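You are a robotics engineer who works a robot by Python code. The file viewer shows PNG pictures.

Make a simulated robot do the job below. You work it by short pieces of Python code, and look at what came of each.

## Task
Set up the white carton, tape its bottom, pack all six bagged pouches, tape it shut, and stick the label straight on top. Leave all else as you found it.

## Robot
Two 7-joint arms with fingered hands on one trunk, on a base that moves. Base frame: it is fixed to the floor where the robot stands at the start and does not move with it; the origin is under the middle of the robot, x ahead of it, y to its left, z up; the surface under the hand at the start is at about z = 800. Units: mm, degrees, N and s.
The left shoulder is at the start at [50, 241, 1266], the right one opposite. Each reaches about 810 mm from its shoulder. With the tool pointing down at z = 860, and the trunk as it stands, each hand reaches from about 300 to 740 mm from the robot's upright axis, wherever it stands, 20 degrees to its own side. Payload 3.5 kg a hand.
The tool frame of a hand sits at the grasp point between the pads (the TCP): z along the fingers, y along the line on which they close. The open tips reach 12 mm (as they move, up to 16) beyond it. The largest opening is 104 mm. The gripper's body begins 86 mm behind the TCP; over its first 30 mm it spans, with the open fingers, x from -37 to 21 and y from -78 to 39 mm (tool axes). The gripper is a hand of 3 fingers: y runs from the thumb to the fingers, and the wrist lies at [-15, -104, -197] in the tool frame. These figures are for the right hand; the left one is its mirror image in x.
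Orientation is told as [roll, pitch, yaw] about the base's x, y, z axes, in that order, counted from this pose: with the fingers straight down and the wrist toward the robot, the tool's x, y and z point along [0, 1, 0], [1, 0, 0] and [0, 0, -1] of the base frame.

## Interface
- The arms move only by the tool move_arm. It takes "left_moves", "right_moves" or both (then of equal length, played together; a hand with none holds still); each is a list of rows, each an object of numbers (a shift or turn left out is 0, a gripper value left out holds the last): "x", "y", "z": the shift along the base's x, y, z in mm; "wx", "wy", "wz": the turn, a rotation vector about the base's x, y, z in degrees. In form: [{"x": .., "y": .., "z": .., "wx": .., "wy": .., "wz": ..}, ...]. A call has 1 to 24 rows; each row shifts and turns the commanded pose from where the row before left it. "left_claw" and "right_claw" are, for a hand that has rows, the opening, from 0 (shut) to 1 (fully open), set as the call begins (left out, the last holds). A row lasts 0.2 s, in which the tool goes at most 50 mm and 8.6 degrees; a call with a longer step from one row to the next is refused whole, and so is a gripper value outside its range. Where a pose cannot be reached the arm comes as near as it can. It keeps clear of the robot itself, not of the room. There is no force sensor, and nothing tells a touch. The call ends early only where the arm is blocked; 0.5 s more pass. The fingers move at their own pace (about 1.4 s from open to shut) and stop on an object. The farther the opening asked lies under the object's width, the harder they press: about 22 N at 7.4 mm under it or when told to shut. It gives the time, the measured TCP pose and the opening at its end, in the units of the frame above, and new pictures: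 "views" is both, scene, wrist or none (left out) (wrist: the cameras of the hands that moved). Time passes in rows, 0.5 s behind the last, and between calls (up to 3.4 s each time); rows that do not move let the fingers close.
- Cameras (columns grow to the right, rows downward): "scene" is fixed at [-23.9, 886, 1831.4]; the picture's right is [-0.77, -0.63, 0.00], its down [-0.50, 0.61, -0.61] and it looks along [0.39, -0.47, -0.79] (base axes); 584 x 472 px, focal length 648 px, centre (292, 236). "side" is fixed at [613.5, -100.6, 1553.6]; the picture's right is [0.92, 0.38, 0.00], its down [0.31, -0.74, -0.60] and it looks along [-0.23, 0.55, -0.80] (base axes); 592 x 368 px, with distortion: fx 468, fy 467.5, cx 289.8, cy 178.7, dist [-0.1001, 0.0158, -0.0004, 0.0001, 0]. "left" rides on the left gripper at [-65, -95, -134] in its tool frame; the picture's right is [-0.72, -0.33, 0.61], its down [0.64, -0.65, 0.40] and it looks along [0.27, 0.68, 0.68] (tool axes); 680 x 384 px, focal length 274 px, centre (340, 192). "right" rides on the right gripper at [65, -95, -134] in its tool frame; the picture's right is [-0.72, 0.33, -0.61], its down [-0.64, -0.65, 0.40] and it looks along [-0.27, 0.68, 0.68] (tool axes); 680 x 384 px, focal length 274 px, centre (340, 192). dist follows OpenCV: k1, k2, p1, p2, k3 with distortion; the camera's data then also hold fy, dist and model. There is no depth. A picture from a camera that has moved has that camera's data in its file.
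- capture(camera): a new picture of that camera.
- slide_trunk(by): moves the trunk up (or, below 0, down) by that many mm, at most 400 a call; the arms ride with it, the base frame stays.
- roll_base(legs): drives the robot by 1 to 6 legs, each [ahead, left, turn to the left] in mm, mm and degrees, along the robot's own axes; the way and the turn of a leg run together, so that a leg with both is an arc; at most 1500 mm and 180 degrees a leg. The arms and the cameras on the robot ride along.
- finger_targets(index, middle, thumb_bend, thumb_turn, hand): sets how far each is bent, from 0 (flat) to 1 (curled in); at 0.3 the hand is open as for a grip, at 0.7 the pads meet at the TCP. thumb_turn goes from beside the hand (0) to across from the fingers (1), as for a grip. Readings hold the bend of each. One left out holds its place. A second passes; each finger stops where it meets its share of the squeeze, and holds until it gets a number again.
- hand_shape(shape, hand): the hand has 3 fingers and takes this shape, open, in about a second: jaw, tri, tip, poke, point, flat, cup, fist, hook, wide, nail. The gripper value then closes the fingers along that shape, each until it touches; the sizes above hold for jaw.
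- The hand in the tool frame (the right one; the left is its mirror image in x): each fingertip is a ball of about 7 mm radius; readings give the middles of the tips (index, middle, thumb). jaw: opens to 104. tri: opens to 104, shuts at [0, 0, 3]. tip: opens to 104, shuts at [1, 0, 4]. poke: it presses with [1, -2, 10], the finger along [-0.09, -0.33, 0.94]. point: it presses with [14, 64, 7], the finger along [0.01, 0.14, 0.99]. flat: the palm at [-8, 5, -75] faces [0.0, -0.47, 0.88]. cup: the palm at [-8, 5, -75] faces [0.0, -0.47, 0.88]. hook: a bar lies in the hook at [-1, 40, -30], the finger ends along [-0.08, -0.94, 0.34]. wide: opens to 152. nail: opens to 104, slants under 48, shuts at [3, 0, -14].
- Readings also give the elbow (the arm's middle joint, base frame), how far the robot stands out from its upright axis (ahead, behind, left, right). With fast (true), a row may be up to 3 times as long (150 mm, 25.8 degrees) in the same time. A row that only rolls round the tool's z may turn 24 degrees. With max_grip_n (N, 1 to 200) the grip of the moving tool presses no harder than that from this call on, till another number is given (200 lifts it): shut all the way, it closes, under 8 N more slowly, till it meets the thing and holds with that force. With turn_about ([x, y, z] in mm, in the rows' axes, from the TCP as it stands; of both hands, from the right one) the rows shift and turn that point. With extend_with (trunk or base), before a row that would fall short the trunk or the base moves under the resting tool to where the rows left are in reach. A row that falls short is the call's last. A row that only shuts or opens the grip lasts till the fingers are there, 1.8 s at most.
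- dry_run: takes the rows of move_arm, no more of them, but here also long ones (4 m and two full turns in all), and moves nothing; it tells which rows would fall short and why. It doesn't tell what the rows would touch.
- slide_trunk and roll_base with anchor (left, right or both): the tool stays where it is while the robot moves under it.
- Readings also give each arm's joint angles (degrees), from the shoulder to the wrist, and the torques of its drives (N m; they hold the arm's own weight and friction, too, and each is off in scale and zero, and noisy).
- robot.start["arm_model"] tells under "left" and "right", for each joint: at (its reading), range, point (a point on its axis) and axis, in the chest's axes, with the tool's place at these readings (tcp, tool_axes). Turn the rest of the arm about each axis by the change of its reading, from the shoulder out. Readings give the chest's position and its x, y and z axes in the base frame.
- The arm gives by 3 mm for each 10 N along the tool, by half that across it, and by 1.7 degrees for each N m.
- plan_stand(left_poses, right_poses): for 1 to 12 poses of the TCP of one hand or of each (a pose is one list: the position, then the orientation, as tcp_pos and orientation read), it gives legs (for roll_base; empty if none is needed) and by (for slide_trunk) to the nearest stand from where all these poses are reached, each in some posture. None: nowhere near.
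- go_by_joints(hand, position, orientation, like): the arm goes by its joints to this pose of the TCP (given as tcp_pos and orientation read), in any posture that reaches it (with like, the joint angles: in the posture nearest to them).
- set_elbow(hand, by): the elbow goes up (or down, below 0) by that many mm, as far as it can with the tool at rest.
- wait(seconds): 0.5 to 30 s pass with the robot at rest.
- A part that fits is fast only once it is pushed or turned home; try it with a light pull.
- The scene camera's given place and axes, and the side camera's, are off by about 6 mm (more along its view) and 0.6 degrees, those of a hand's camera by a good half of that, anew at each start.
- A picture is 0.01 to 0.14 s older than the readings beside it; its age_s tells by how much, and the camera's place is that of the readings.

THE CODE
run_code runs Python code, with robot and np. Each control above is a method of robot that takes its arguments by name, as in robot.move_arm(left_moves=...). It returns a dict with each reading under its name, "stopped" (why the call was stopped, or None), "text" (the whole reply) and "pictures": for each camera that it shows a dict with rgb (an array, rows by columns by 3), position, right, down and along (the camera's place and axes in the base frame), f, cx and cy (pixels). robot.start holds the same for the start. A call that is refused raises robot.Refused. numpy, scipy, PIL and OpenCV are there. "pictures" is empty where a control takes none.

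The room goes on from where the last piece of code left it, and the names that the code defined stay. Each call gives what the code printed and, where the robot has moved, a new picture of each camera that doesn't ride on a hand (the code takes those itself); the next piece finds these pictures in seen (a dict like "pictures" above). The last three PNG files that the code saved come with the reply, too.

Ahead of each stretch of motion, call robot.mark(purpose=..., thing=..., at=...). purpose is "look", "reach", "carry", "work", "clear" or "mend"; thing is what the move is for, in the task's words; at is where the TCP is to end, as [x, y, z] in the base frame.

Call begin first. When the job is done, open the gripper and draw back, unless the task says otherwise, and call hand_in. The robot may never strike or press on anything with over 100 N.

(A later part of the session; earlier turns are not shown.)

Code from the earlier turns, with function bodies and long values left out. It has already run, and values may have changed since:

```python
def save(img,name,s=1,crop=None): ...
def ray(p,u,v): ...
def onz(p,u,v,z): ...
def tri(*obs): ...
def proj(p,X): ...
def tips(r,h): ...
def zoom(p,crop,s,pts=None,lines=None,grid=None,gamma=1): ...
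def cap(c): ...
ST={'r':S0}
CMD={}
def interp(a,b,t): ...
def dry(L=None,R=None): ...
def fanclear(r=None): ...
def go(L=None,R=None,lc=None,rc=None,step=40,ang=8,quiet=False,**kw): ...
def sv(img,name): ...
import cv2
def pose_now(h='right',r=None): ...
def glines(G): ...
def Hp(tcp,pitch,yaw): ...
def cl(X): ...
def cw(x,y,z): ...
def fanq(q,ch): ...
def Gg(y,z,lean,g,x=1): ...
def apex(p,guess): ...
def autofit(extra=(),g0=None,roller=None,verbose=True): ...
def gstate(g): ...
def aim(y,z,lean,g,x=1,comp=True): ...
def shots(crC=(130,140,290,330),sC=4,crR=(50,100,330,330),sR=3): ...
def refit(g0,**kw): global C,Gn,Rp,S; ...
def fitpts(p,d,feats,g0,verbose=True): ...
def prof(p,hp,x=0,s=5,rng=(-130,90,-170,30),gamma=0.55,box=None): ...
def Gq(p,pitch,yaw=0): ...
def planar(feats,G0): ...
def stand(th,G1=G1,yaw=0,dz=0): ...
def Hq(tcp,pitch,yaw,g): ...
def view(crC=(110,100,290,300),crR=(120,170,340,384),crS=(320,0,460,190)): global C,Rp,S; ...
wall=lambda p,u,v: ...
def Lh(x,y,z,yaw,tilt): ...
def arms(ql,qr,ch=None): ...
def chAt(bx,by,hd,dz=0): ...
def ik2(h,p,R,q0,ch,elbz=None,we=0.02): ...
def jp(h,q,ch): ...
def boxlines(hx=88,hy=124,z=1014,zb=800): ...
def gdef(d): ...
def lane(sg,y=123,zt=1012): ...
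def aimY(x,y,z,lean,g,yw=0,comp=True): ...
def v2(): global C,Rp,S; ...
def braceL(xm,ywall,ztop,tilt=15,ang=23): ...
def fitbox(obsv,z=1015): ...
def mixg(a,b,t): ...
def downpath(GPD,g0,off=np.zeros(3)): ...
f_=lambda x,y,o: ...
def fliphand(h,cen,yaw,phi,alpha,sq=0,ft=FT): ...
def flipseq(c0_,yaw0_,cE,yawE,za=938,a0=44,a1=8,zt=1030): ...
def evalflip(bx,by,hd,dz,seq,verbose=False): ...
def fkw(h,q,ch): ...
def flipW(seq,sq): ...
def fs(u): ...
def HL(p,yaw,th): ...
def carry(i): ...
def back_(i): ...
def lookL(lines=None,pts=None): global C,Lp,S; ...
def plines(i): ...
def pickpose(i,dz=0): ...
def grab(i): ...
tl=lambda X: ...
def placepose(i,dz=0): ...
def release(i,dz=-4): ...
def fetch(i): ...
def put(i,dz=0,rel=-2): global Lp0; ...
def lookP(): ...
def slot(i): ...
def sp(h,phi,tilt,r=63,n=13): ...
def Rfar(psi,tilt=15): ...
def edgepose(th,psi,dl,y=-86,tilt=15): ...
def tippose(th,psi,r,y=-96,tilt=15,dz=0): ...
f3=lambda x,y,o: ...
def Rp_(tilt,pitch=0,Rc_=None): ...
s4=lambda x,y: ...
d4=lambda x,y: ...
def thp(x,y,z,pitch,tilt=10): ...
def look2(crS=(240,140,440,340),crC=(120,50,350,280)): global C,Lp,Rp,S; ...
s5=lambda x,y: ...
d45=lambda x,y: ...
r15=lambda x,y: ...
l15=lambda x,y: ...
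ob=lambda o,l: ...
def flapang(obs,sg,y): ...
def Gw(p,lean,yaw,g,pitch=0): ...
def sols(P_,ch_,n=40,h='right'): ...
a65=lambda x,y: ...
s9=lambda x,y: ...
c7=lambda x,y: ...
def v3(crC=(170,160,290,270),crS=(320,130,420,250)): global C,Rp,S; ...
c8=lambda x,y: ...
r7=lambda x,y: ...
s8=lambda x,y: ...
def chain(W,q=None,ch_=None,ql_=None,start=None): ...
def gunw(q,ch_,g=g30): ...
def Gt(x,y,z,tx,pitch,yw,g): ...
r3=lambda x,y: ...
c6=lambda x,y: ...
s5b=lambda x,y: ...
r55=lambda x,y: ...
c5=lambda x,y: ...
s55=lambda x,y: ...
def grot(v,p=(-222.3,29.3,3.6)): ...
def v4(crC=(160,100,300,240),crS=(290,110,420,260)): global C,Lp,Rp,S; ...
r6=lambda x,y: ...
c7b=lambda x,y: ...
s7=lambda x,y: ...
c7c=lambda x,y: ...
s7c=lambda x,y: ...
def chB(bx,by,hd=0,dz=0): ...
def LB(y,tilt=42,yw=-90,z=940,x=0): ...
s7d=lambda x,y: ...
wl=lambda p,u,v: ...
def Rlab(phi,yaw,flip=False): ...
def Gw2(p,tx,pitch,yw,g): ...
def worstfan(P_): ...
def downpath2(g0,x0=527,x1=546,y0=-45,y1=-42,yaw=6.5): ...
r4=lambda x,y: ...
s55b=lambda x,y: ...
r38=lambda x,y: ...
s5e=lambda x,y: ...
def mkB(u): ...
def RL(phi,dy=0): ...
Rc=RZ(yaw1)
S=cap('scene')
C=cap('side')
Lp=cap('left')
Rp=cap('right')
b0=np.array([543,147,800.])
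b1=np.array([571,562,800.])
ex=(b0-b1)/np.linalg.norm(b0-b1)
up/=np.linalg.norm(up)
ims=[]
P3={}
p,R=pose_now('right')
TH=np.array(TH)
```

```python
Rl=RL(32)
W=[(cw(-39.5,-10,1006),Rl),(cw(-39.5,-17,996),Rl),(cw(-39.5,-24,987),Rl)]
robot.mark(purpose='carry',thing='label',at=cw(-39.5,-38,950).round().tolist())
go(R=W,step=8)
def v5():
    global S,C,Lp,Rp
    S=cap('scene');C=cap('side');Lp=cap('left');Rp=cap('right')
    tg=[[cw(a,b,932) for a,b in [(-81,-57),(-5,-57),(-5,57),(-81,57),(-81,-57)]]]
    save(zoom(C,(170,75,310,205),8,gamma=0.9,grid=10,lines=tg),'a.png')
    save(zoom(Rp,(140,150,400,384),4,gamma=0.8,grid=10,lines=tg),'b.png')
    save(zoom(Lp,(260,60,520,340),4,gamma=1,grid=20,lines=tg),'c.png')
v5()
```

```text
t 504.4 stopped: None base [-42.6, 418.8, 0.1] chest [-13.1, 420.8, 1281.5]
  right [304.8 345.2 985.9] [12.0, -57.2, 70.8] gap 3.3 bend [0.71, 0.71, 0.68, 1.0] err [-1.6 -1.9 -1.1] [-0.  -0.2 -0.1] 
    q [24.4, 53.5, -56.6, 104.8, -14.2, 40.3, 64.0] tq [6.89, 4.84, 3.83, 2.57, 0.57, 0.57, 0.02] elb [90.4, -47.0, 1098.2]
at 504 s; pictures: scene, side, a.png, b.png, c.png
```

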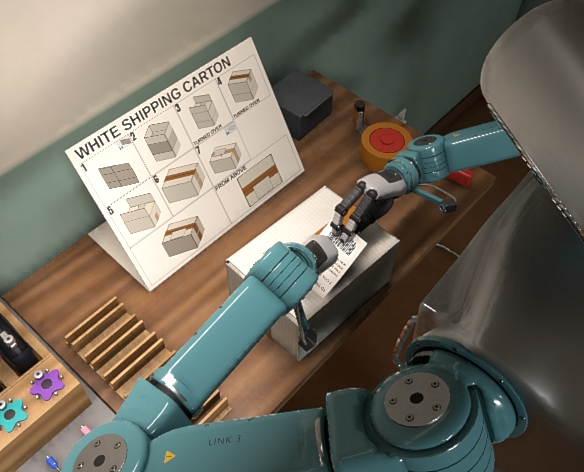

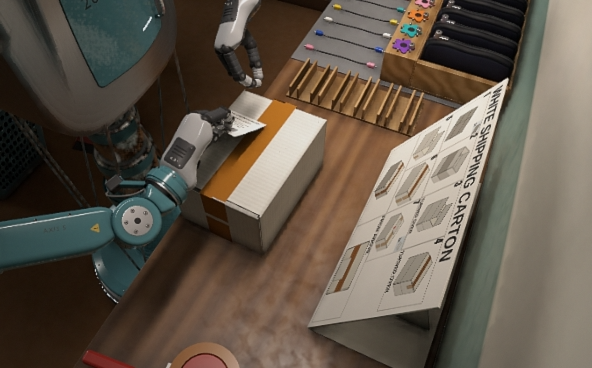

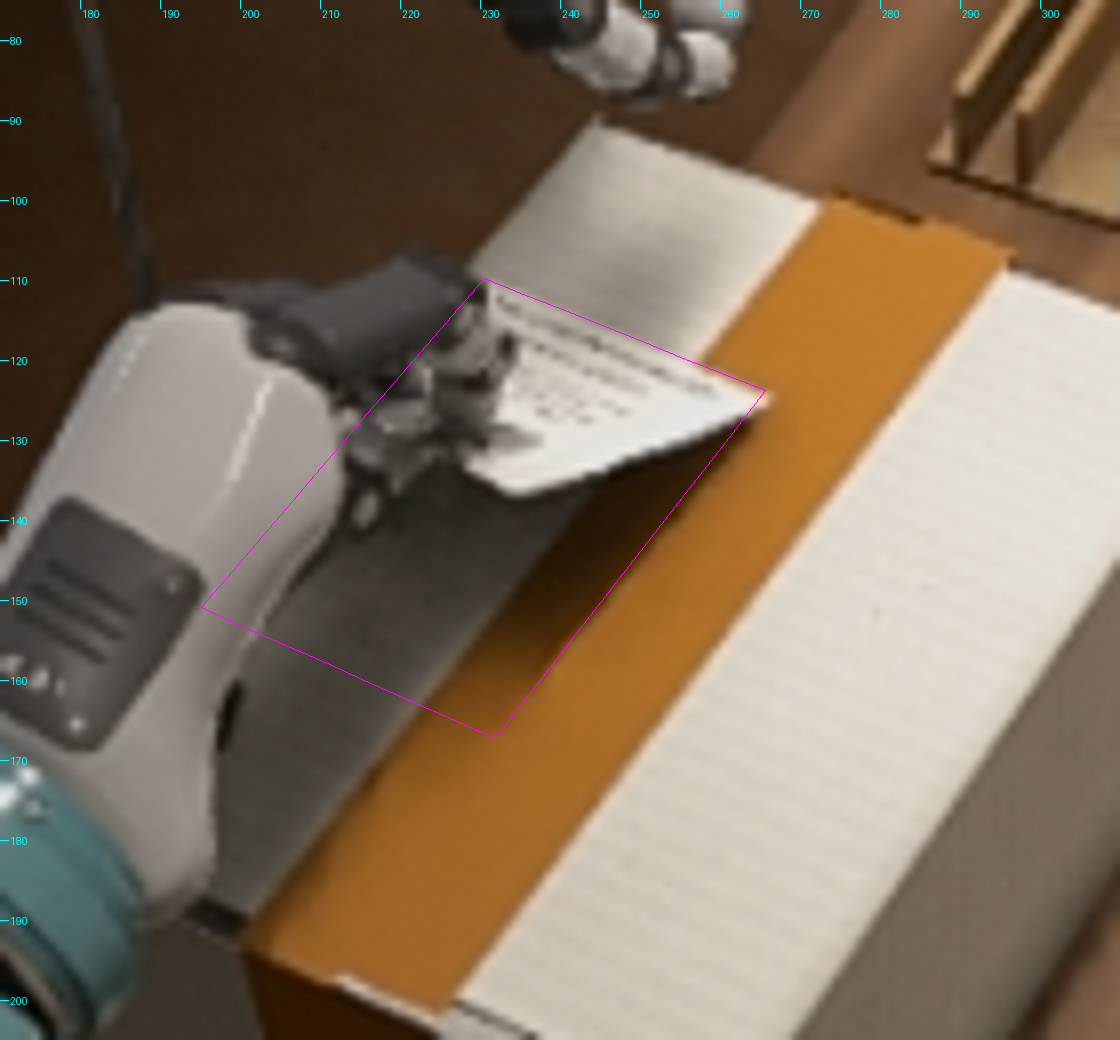

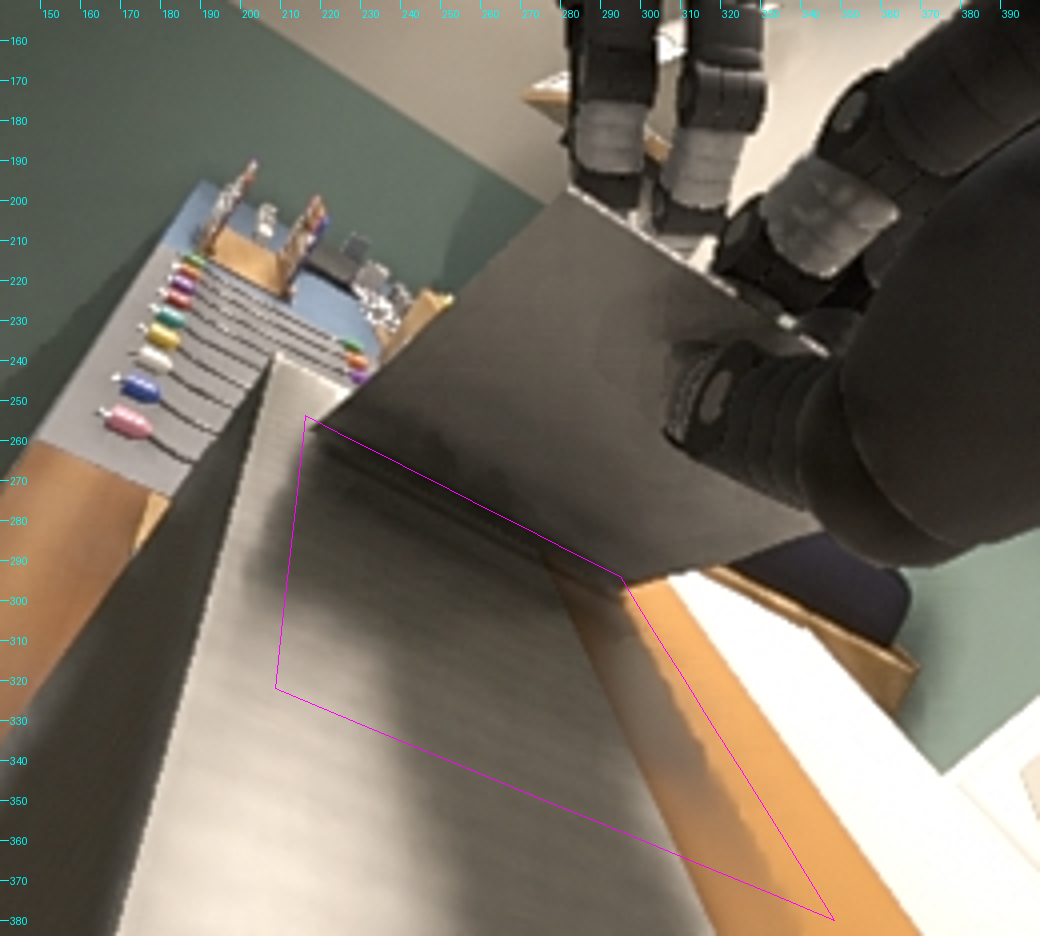

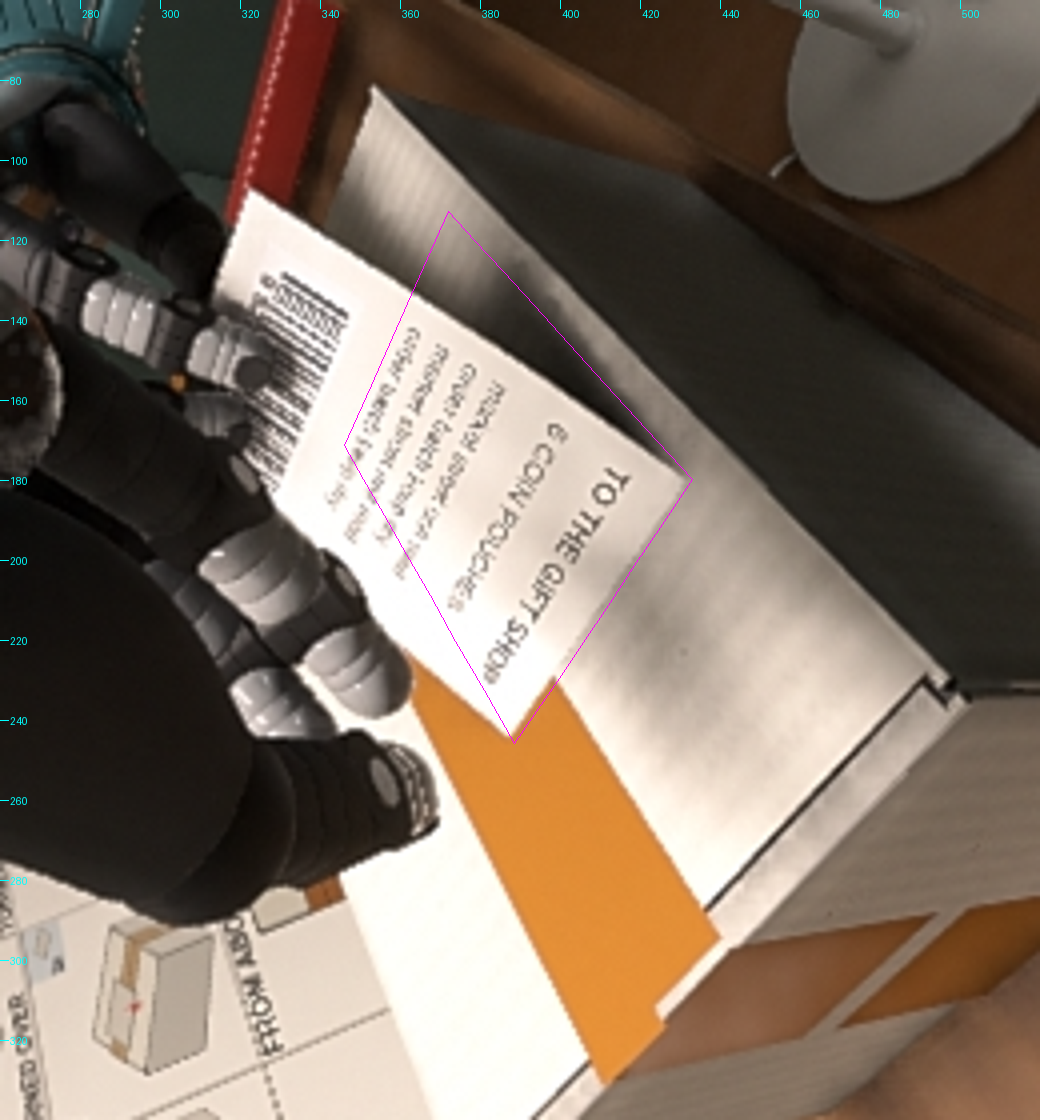

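```python
print((np.array([cl(t) for t in tips(ST['r'],'left')])-cl(pose_now('left')[0])).round(1))
RLf=CMD['left'][1]
W=[(cw(-39.5,-28,980),Rl),(cw(-39.5,-31.5,972),Rl),(cw(-39.5,-34,965),Rl),(cw(-39.5,-35.8,958),Rl),(cw(-39.5,-37,952),Rl)]
Wl=[(cw(-43,88-46*t,1000-32*t),RLf) for t in (0.15,0.35,0.6,0.85,1)]
dry(L=Wl,R=W)
go(L=Wl,R=W,step=50)
v5()
```

```text
[[-3.9 -9.3 -6.2]
 [11.7 -8.7  2. ]
 [ 0.8 10.3 -2.4]]
every row is in reach
left fingertips at the last pose, as now bent (base frame): [[306.0, 405.0, 962.0], [321.0, 404.0, 970.0], [313.0, 424.0, 966.0]]
right fingertips at the last pose, as now bent (base frame): [[299.0, 339.0, 953.0], [317.0, 336.0, 953.0], [303.0, 332.0, 944.0]]
t 505.7 stopped: None base [-42.5, 418.8, 0.1] chest [-12.9, 420.8, 1281.5]
  left [310.  413.4 967.3] [28.0, -0.1, -96.6] gap 5.1 bend [0.68, 0.68, 0.68, 1.0] err [ 0.1  0.3 -0.7] [ 0.  0. -0.] 
    q [62.0, 34.2, -86.4, 129.0, 36.2, -55.6, -6.9] tq [9.22, 0.82, 5.48, 2.82, -0.24, 0.61, -0.03] elb [232.5, 807.9, 1138.9]
  right [304.7 333.9 950. ] [12.1, -57.2, 70.8] gap 3.3 bend [0.71, 0.71, 0.68, 1.0] err [-0.3 -0.3 -2. ] [-0.  -0.2 -0. ] 
    q [22.2, 51.2, -56.5, 97.5, -14.0, 46.0, 60.2] tq [7.67, 3.9, 3.06, 3.16, 0.44, 0.71, 0.2] elb [85.7, -42.7, 1088.9]
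at 506 s; pictures: scene, side, a.png, b.png, c.png
```

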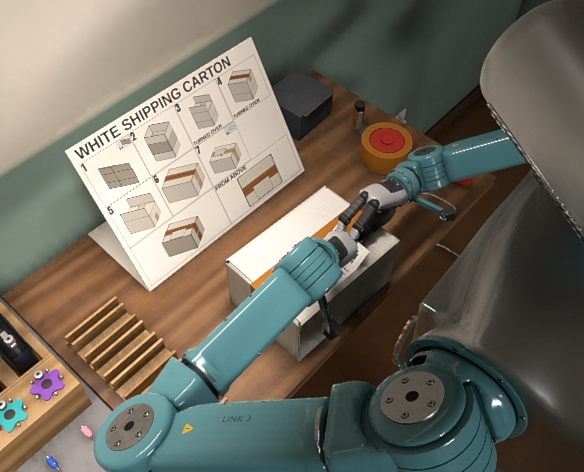

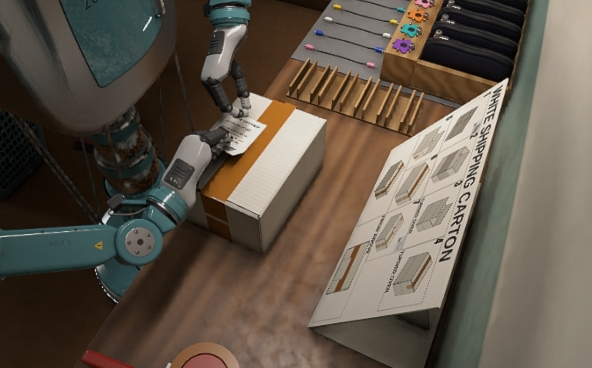

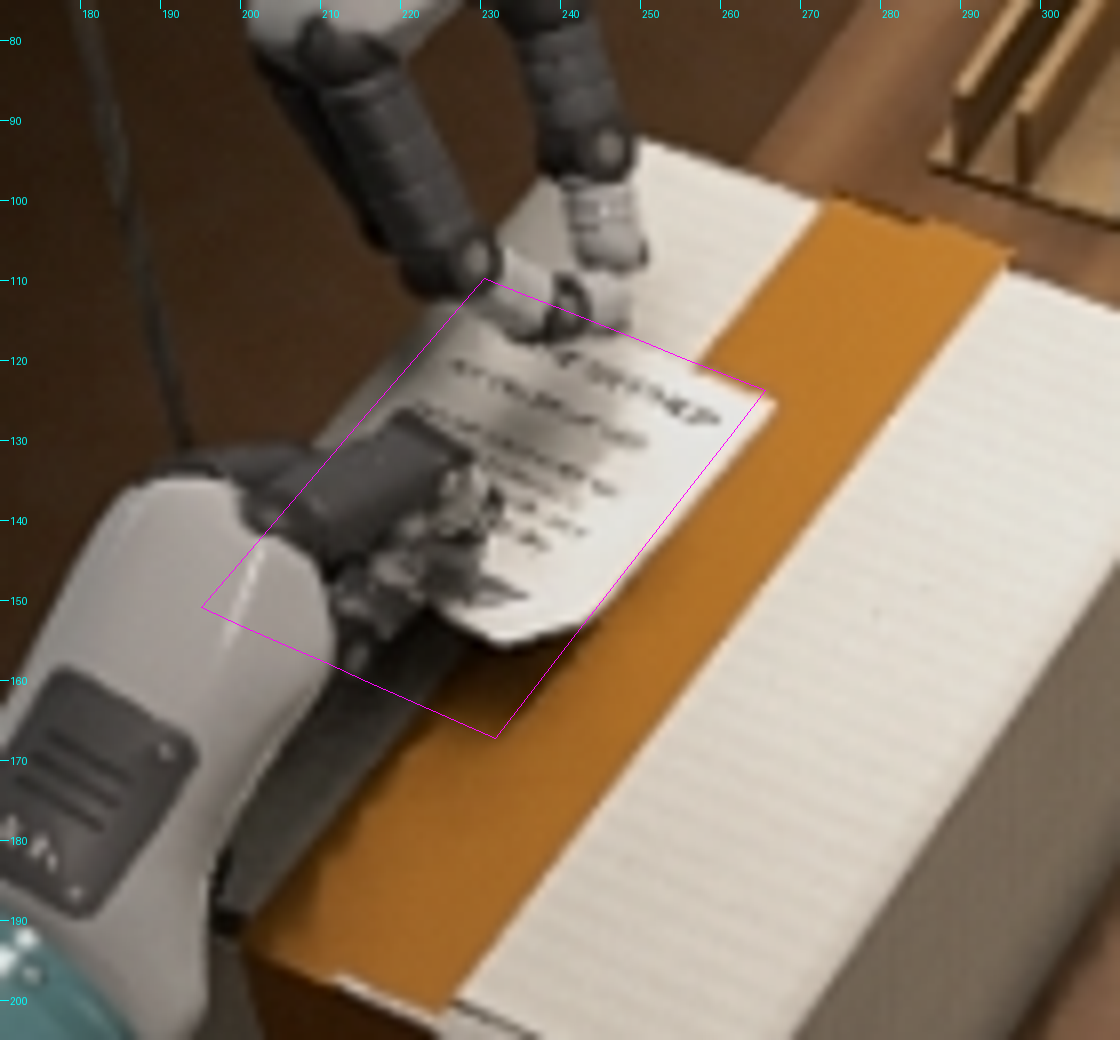

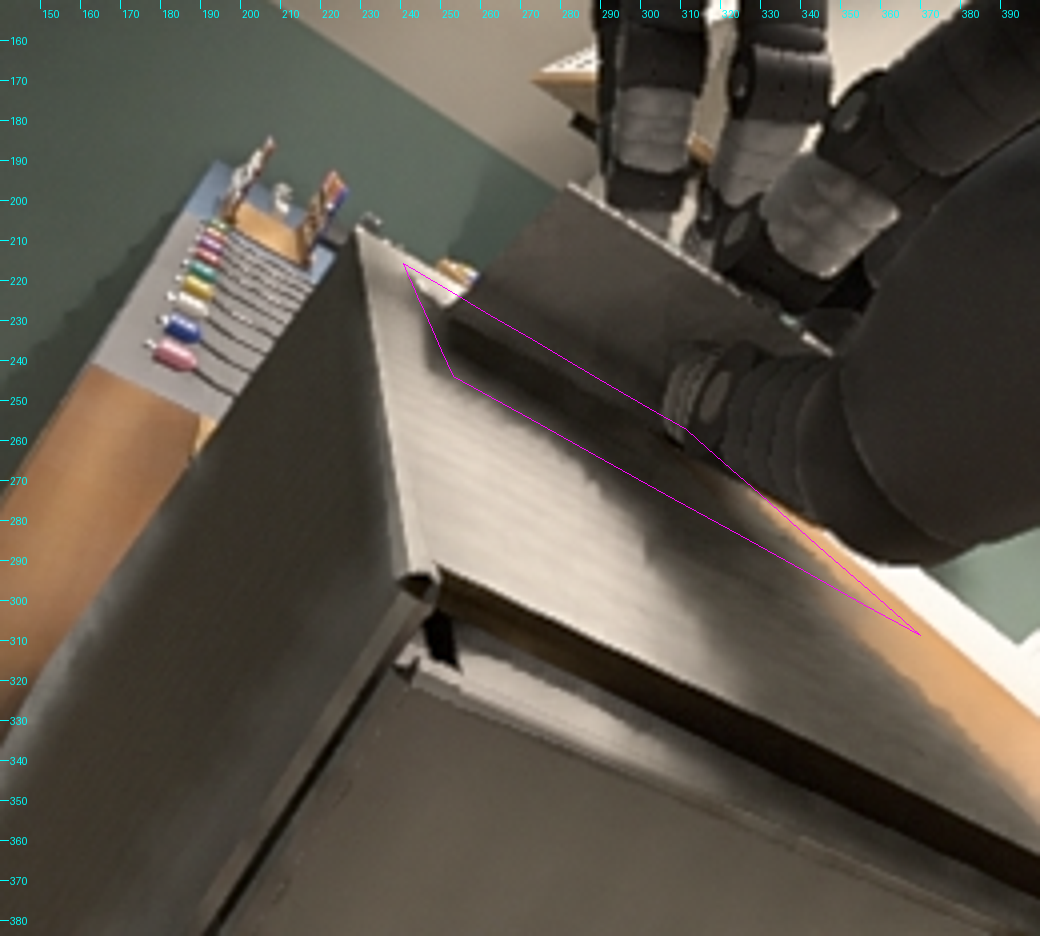

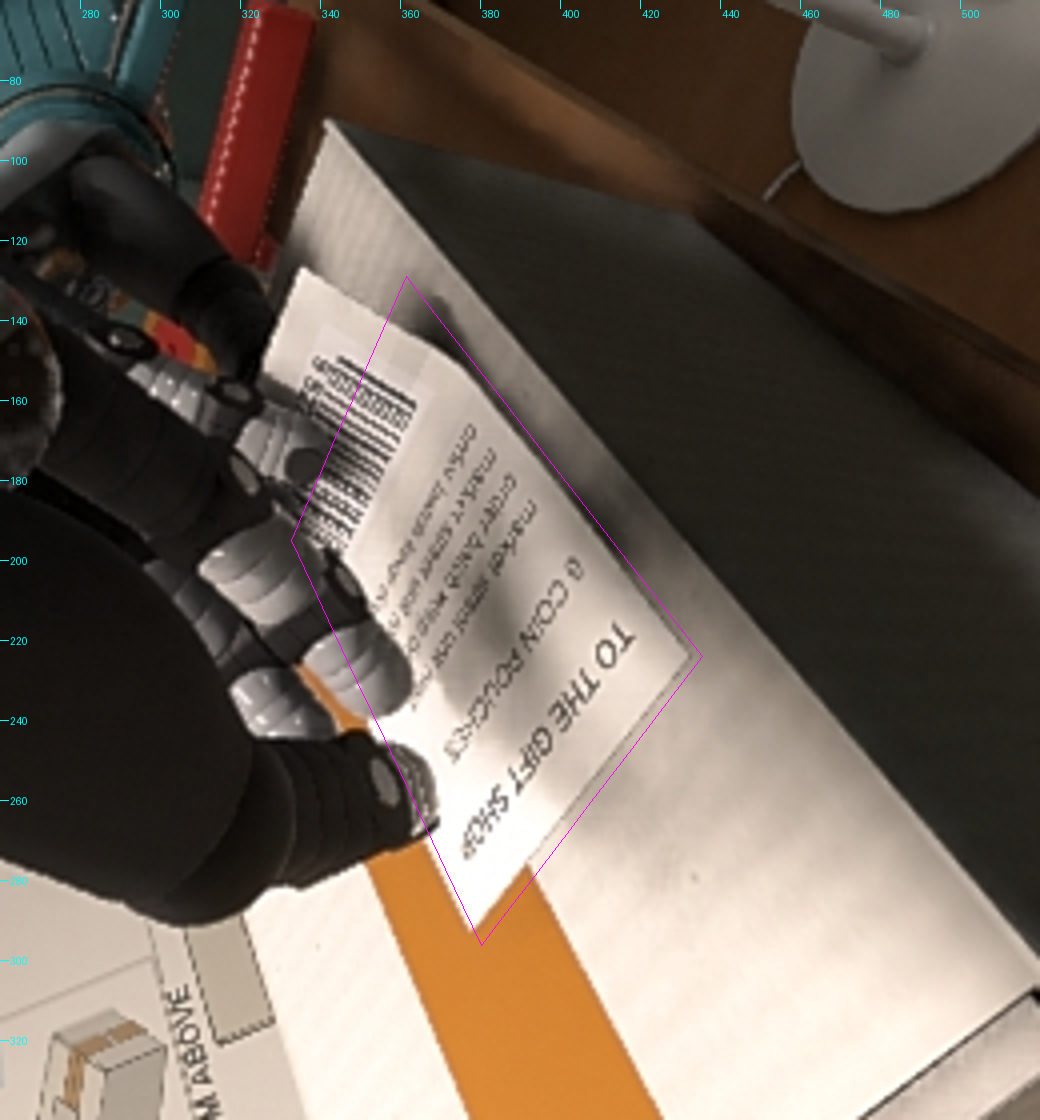

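```python
robot.mark(purpose='work',thing='label',at=cw(-39,47,944).round().tolist())
go(L=[(cw(-40,46,953),RLf),(cw(-39,47,947),RLf),(cw(-39,47,943),RLf)],step=12)
print([cl(t).round(1) for t in tips(ST['r'],'left')],[cl(t).round(1) for t in tips(ST['r'],'right')])
v5()
```

```text
t 506.8 stopped: None base [-42.6, 418.8, 0.0] chest [-13.4, 420.8, 1281.6]
  left [314.2 416.1 944.8] [28.2, -0.3, -96.6] gap 5.3 bend [0.69, 0.68, 0.68, 1.0] err [-0.2 -1.6  1.8] [-0.2 -0.2  0. ] 
    q [59.6, 35.0, -87.7, 126.1, 33.9, -51.7, -8.7] tq [7.28, 2.6, 3.42, 2.17, 0.2, -0.08, 0.02] elb [222.7, 810.9, 1131.9]
[array([-42.9,  36.1, 938.6]), array([-27.4,  36.7, 946.8]), array([-38.3,  55.7, 942.4])] [array([-46.6, -32.8, 953.1]), array([-28.1, -32.9, 952.6]), array([-42. , -38.4, 944.3])]
at 507 s; pictures: scene, side, a.png, b.png, c.png
```

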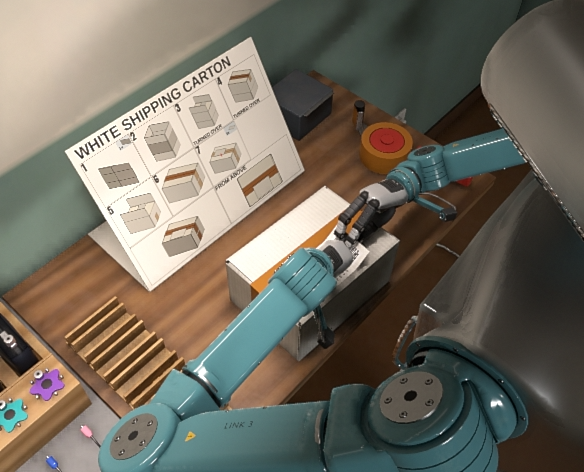

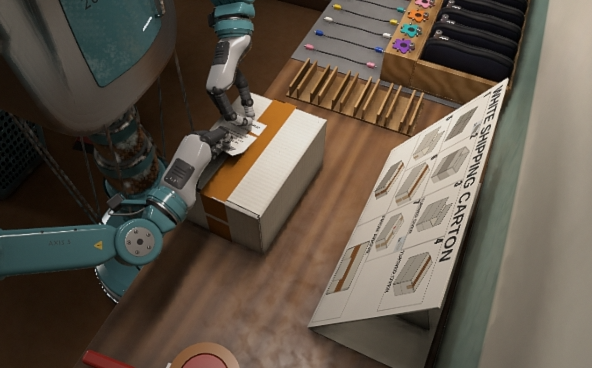

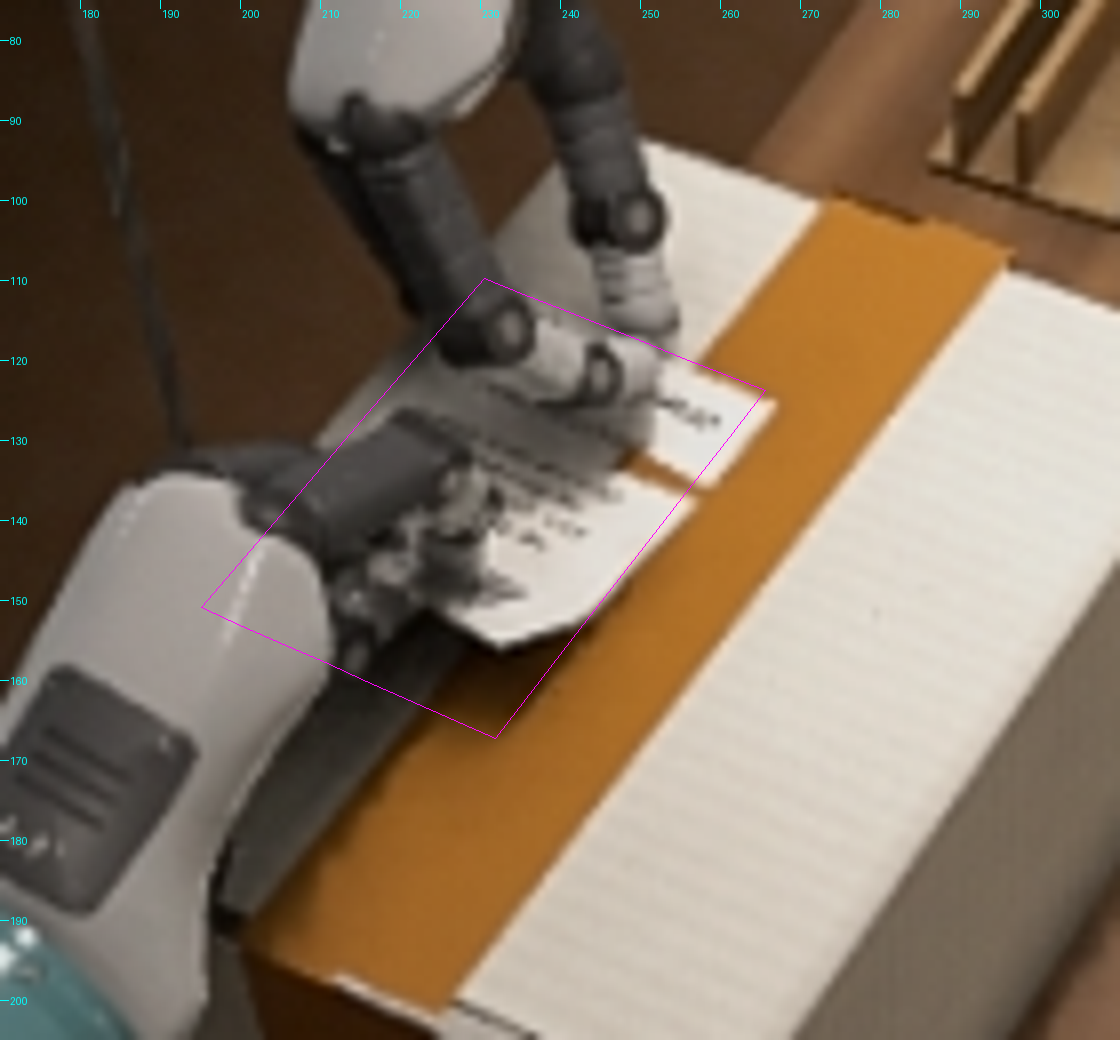

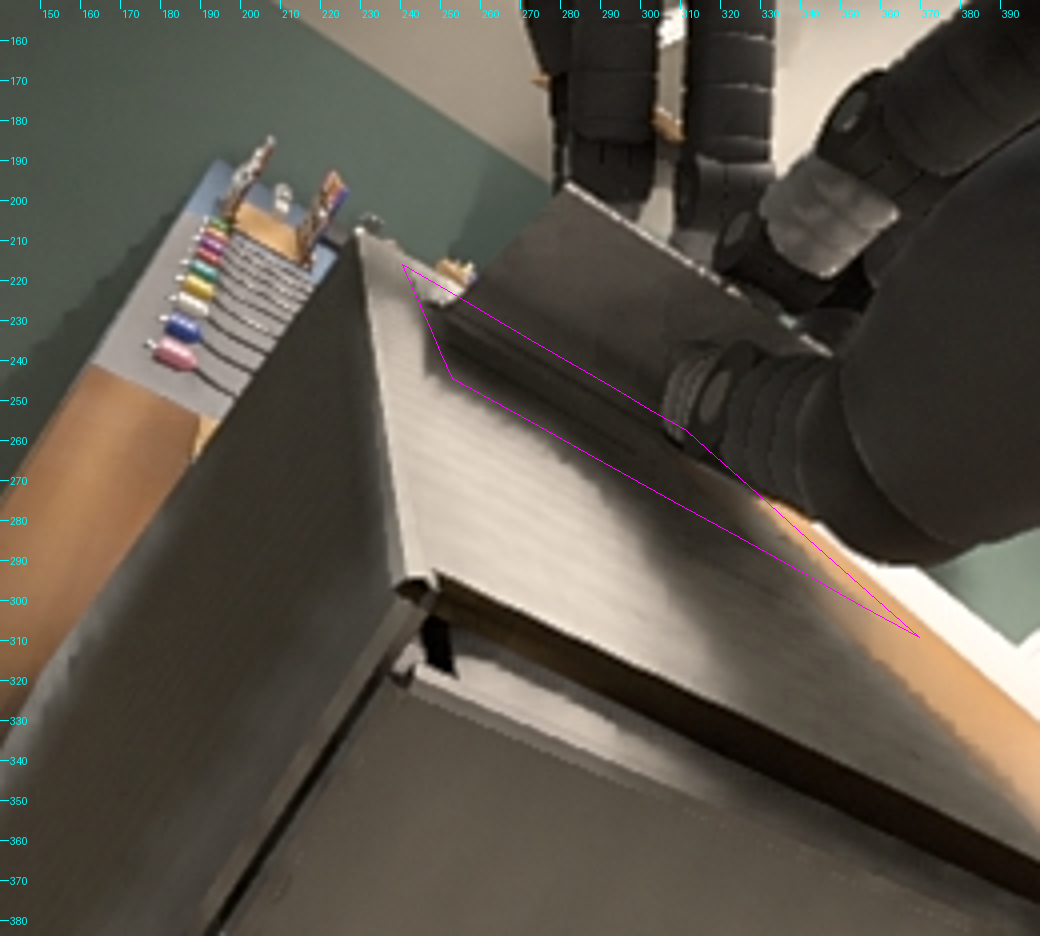

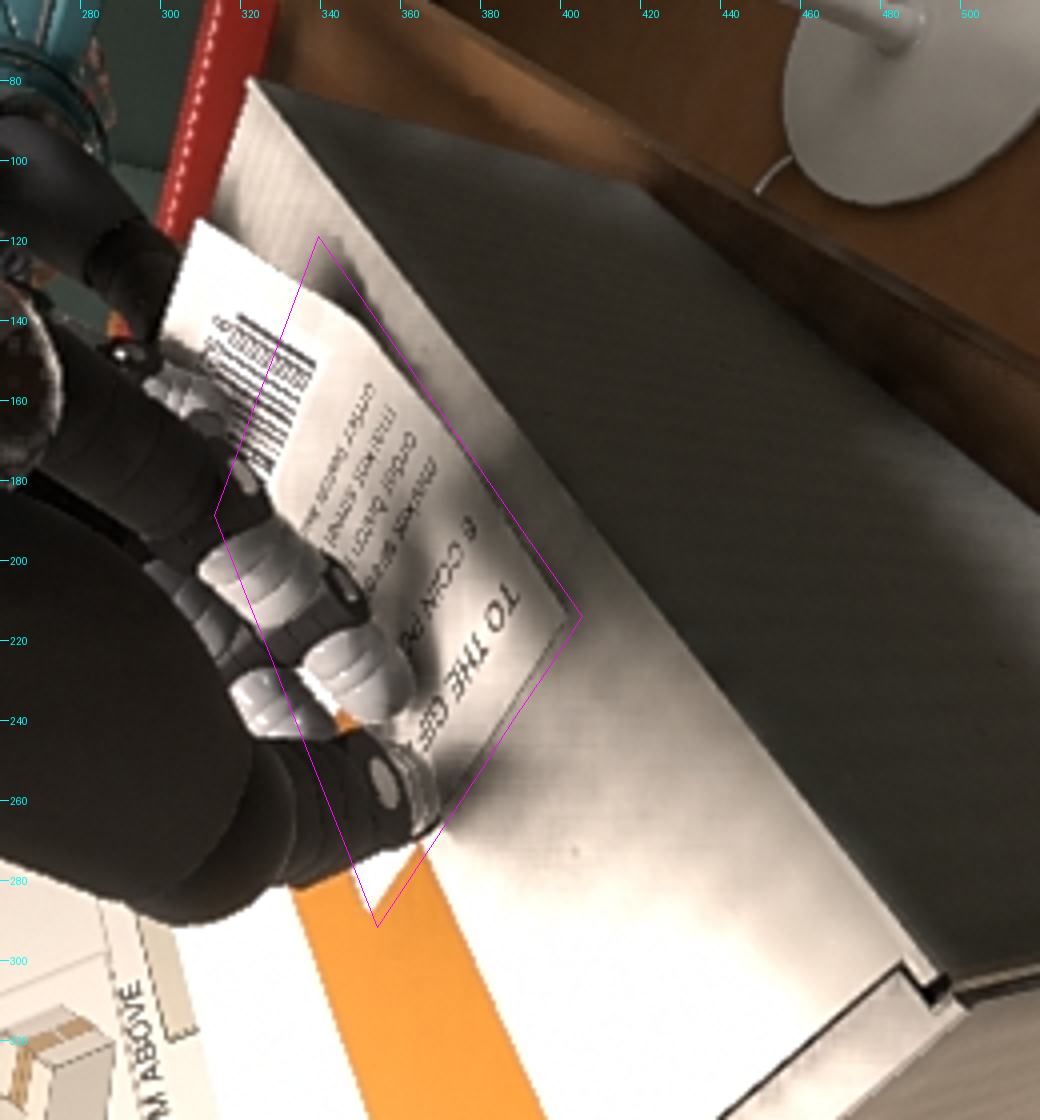

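```python
print(cl(onz(C,257.5,137,932)).round(1),cl(onz(C,267,125,932)).round(1))
robot.mark(purpose='clear',thing='label',at=cw(-40,-125,985).round().tolist())
ST['r']=robot.finger_targets(index=0.55,middle=0.55,hand='right')
W=[(cw(-39.5,-50,952),Rl),(cw(-39.5,-65,952),Rl),(cw(-39.5,-80,954),Rl),(cw(-39.5,-100,965),Rl),(cw(-39.5,-125,985),Rl)]
Wl=[(cw(-39,47,z),RLf) for z in (942,941,940.5,940.5,940.5)]
go(L=Wl,R=W,step=50)
print([cl(t).round(1) for t in tips(ST['r'],'left')],[cl(t).round(1) for t in tips(ST['r'],'right')])
v5()
```

```text
[ -1.8  22.4 932. ] [ -1.5  55.7 932. ]
t 510.5 stopped: None base [-42.5, 418.8, 0.1] chest [-13.5, 420.9, 1281.5]
  left [314.  416.5 944.7] [28.2, -0.6, -96.7] gap 5.8 bend [0.69, 0.68, 0.68, 1.0] err [-0.4 -1.2  4.2] [-0.5 -0.1 -0.1] 
    q [59.4, 35.2, -87.6, 126.2, 33.9, -51.4, -8.8] tq [6.54, 2.35, 2.43, 0.96, 0.37, -0.33, -0.01] elb [220.2, 809.3, 1129.8]
  right [296.8 245.3 982.6] [11.9, -57.2, 70.9] gap 19.2 bend [0.55, 0.55, 0.68, 1.0] err [ 1.2 -1.4 -2.4] [-0.  -0.3 -0.1] 
    q [18.6, 64.4, -50.9, 98.7, -7.3, 56.7, 59.9] tq [6.2, 7.14, 4.4, 3.02, 0.71, 0.57, -0.01] elb [58.8, -83.1, 1136.8]
[array([-43.3,  37.2, 938.1]), array([-27.6,  37.1, 946.8]), array([-38.5,  56.1, 942.2])] [array([ -40.7, -108.9, 1004.3]), array([ -23.4, -108.5, 1002.4]), array([ -40. , -128. ,  975.8])]
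at 510 s; pictures: scene, side, a.png, b.png, c.png
```

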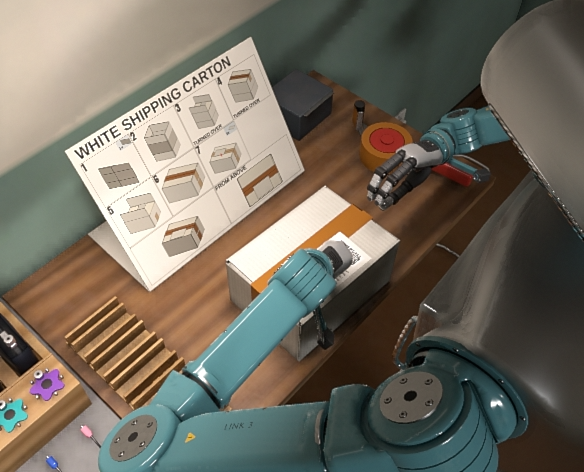

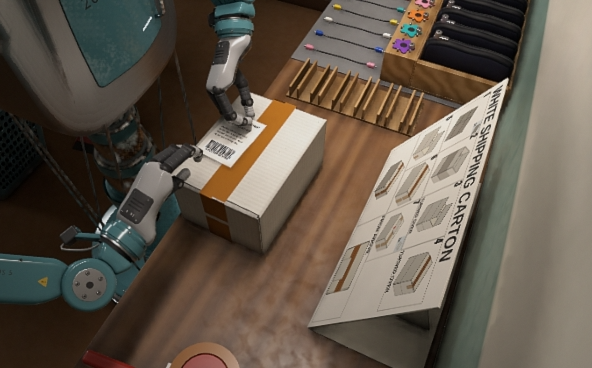

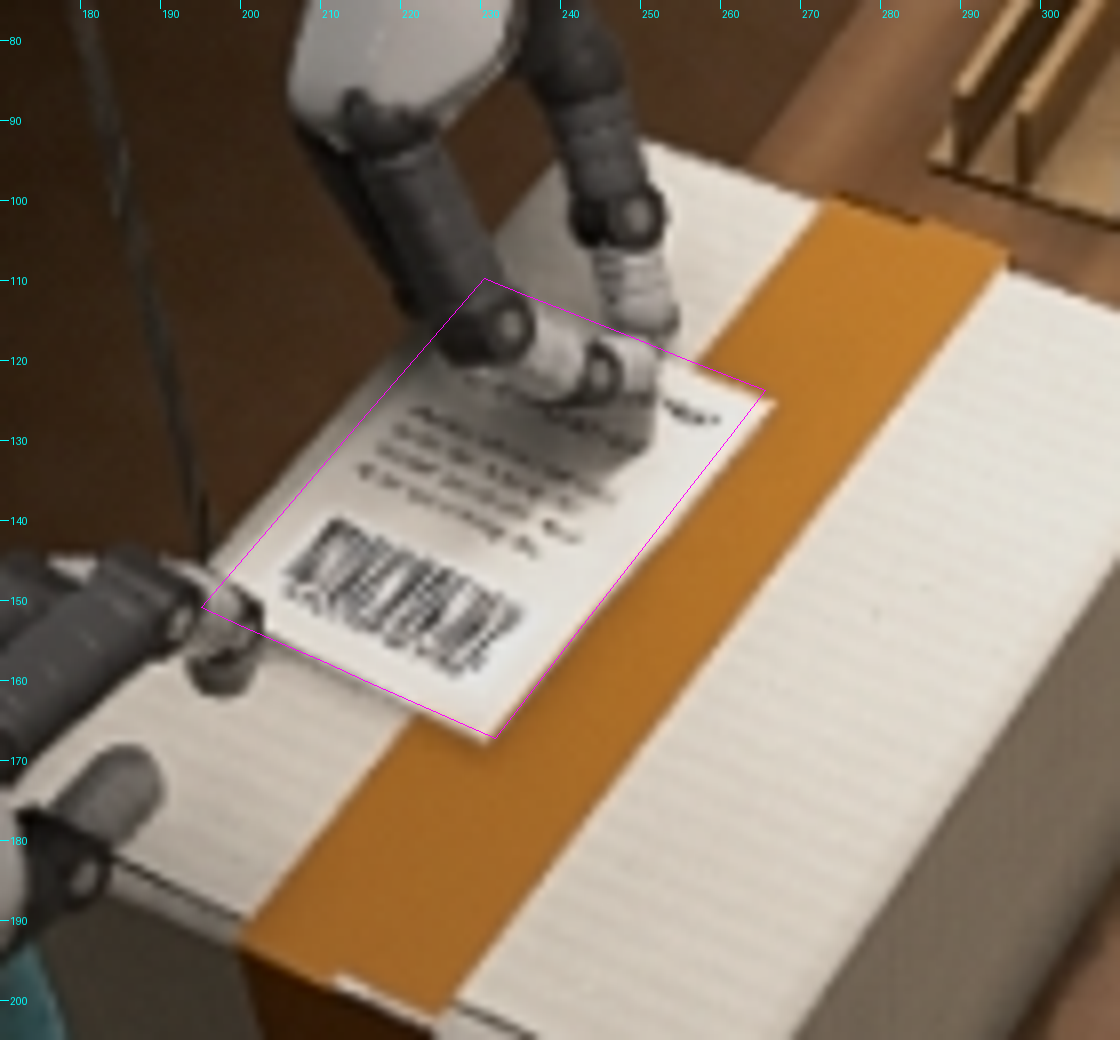

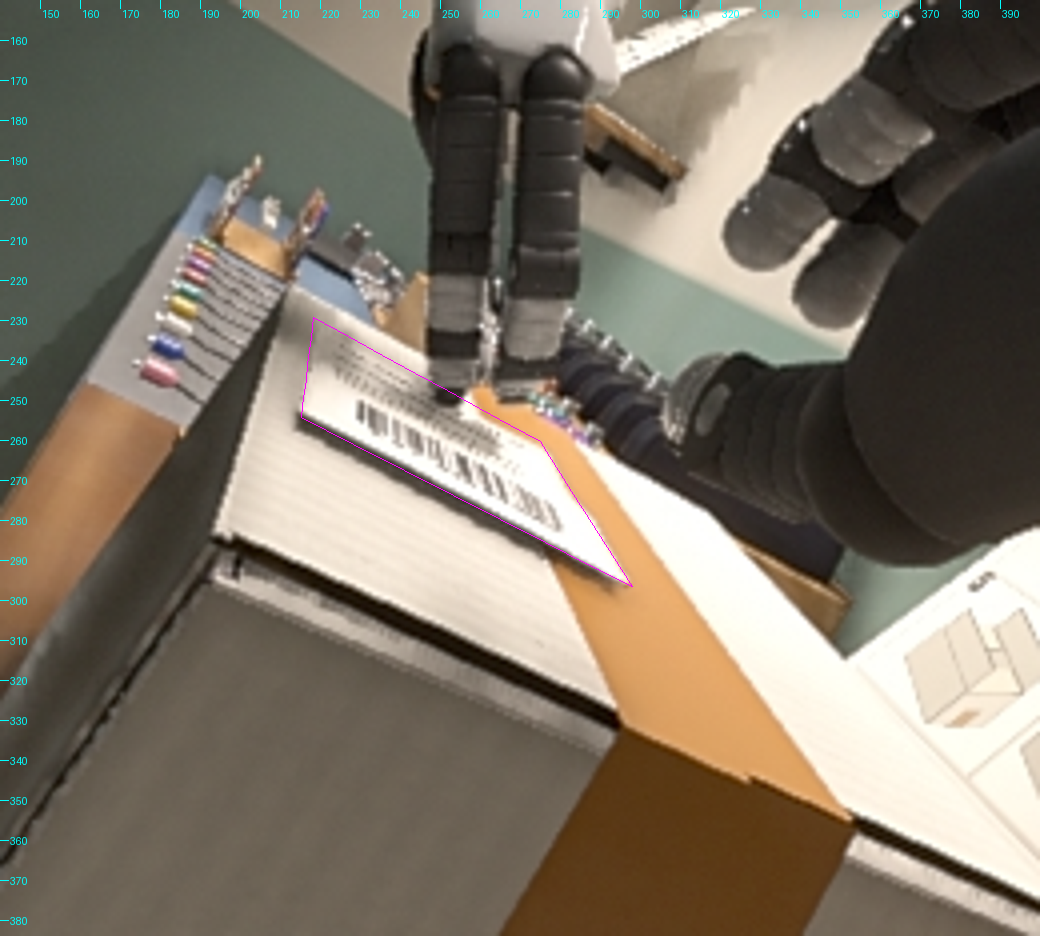

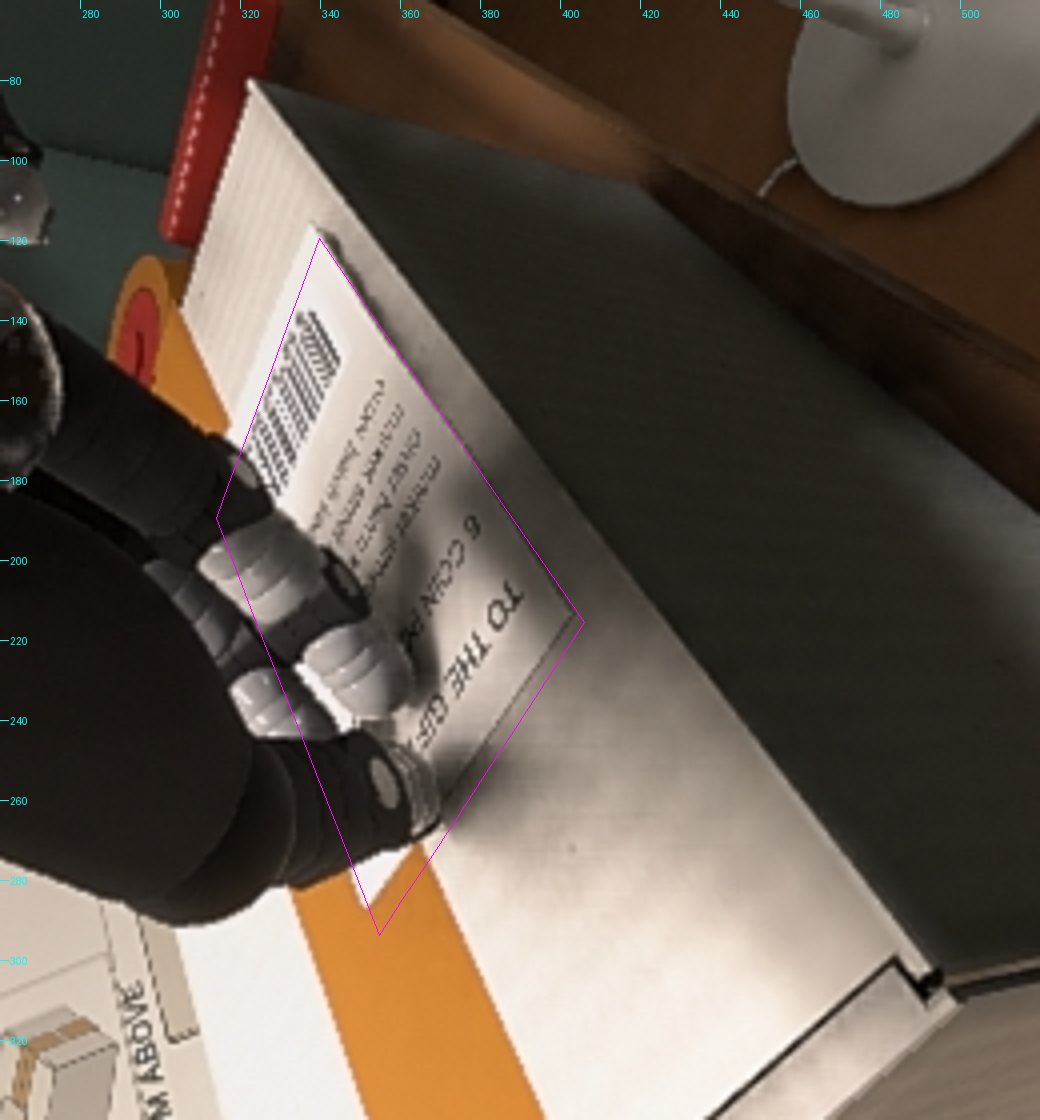

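```python
Rt=(cw(0,-180,1020),Rlab(36,62))
chain([Rt])
def dab(y,x=-39,zp=940): return [(cw(x,y+4,953),RLf),(cw(x,y,946),RLf),(cw(x,y,zp),RLf),(cw(x,y,zp),RLf),(cw(x,y,zp),RLf),(cw(x,y,zp),RLf),(cw(x,y,zp),RLf)]
Wl=[(cw(-39,47,950),RLf),(cw(-39,32,957),RLf)]+dab(9)
Wr=[interp(CMD['right'],Rt,min(1,(i+1)/6)) for i in range(len(Wl))]
dry(L=Wl,R=Wr)
robot.mark(purpose='work',thing='label',at=cw(-39,9,944).round().tolist())
go(L=Wl,R=Wr,rc=0.8,step=50,max_grip_n=200)
print([cl(t).round(1) for t in tips(ST['r'],'left')])
Wl=[(cw(-39,9,950),RLf),(cw(-39,-8,957),RLf)]+dab(-31)
robot.mark(purpose='work',thing='label',at=cw(-39,-31,944).round().tolist())
go(L=Wl,step=50)
print([cl(t).round(1) for t in tips(ST['r'],'left')],fanclear())
v5()
```

```text
[ 329.  188. 1020.] [  4.  80. -39. 110.  16.  44.  39.] 0.0 [  29. -113. 1209.] [ 239.  -14. 1051.] fan 132 arms 243.0
every row is in reach
left fingertips at the last pose, as now bent (base frame): [[306.0, 372.0, 934.0], [321.0, 370.0, 942.0], [313.0, 390.0, 938.0]]
right fingertips at the last pose, as now bent (base frame): [[333.0, 206.0, 1038.0], [347.0, 198.0, 1038.0], [327.0, 185.0, 1011.0]]
t 512.4 stopped: None base [-42.6, 418.8, 0.1] chest [-13.5, 420.9, 1281.5]
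  left [310.1 377.2 944.1] [28.2, -0.6, -96.6] gap 4.7 bend [0.7, 0.68, 0.68, 1.0] err [-0.3 -2.7  4.1] [-0.5 -0.1  0. ] 
    q [58.7, 27.1, -87.4, 122.6, 31.5, -55.4, -6.2] tq [7.31, 2.26, 2.65, 1.34, 0.43, -0.4, -0.01] elb [233.2, 772.4, 1116.0]
  right [ 330.8  185.1 1018. ] [0.3, -54.0, 61.9] gap 83.8 bend [0.38, 0.38, 0.38, 0.98] err [ 1.7 -2.7 -2. ] [0.1 0.2 0.1] 
    q [3.3, 78.8, -37.6, 109.7, 14.4, 43.3, 40.2] tq [5.32, 8.42, 4.68, 1.91, 0.45, 0.82, 0.07] elb [27.1, -112.1, 1203.3]
[array([-41.8,  -1.3, 938.4]), array([-27.3,  -2.4, 946.2]), array([-37.7,  17.8, 941.2])]
t 514.7 stopped: None base [-42.5, 418.8, 0.1] chest [-14.4, 418.2, 1279.7]
  left [306.8 339.4 944.9] [28.3, -0.7, -96.6] gap 4.3 bend [0.7, 0.68, 0.68, 1.0] err [ 0.7 -0.7  4.9] [-0.6 -0.2  0. ] 
    q [59.1, 19.6, -88.2, 118.3, 29.6, -57.9, -3.5] tq [6.87, 1.39, 1.88, 1.56, 0.84, -0.5, 0.08] elb [246.8, 734.7, 1110.3]
[array([-42.3, -39.8, 939.3]), array([-26.6, -40.3, 947. ]), array([-36.3, -21.4, 942.4])] 128
at 515 s; pictures: scene, side, a.png, b.png, c.png
```

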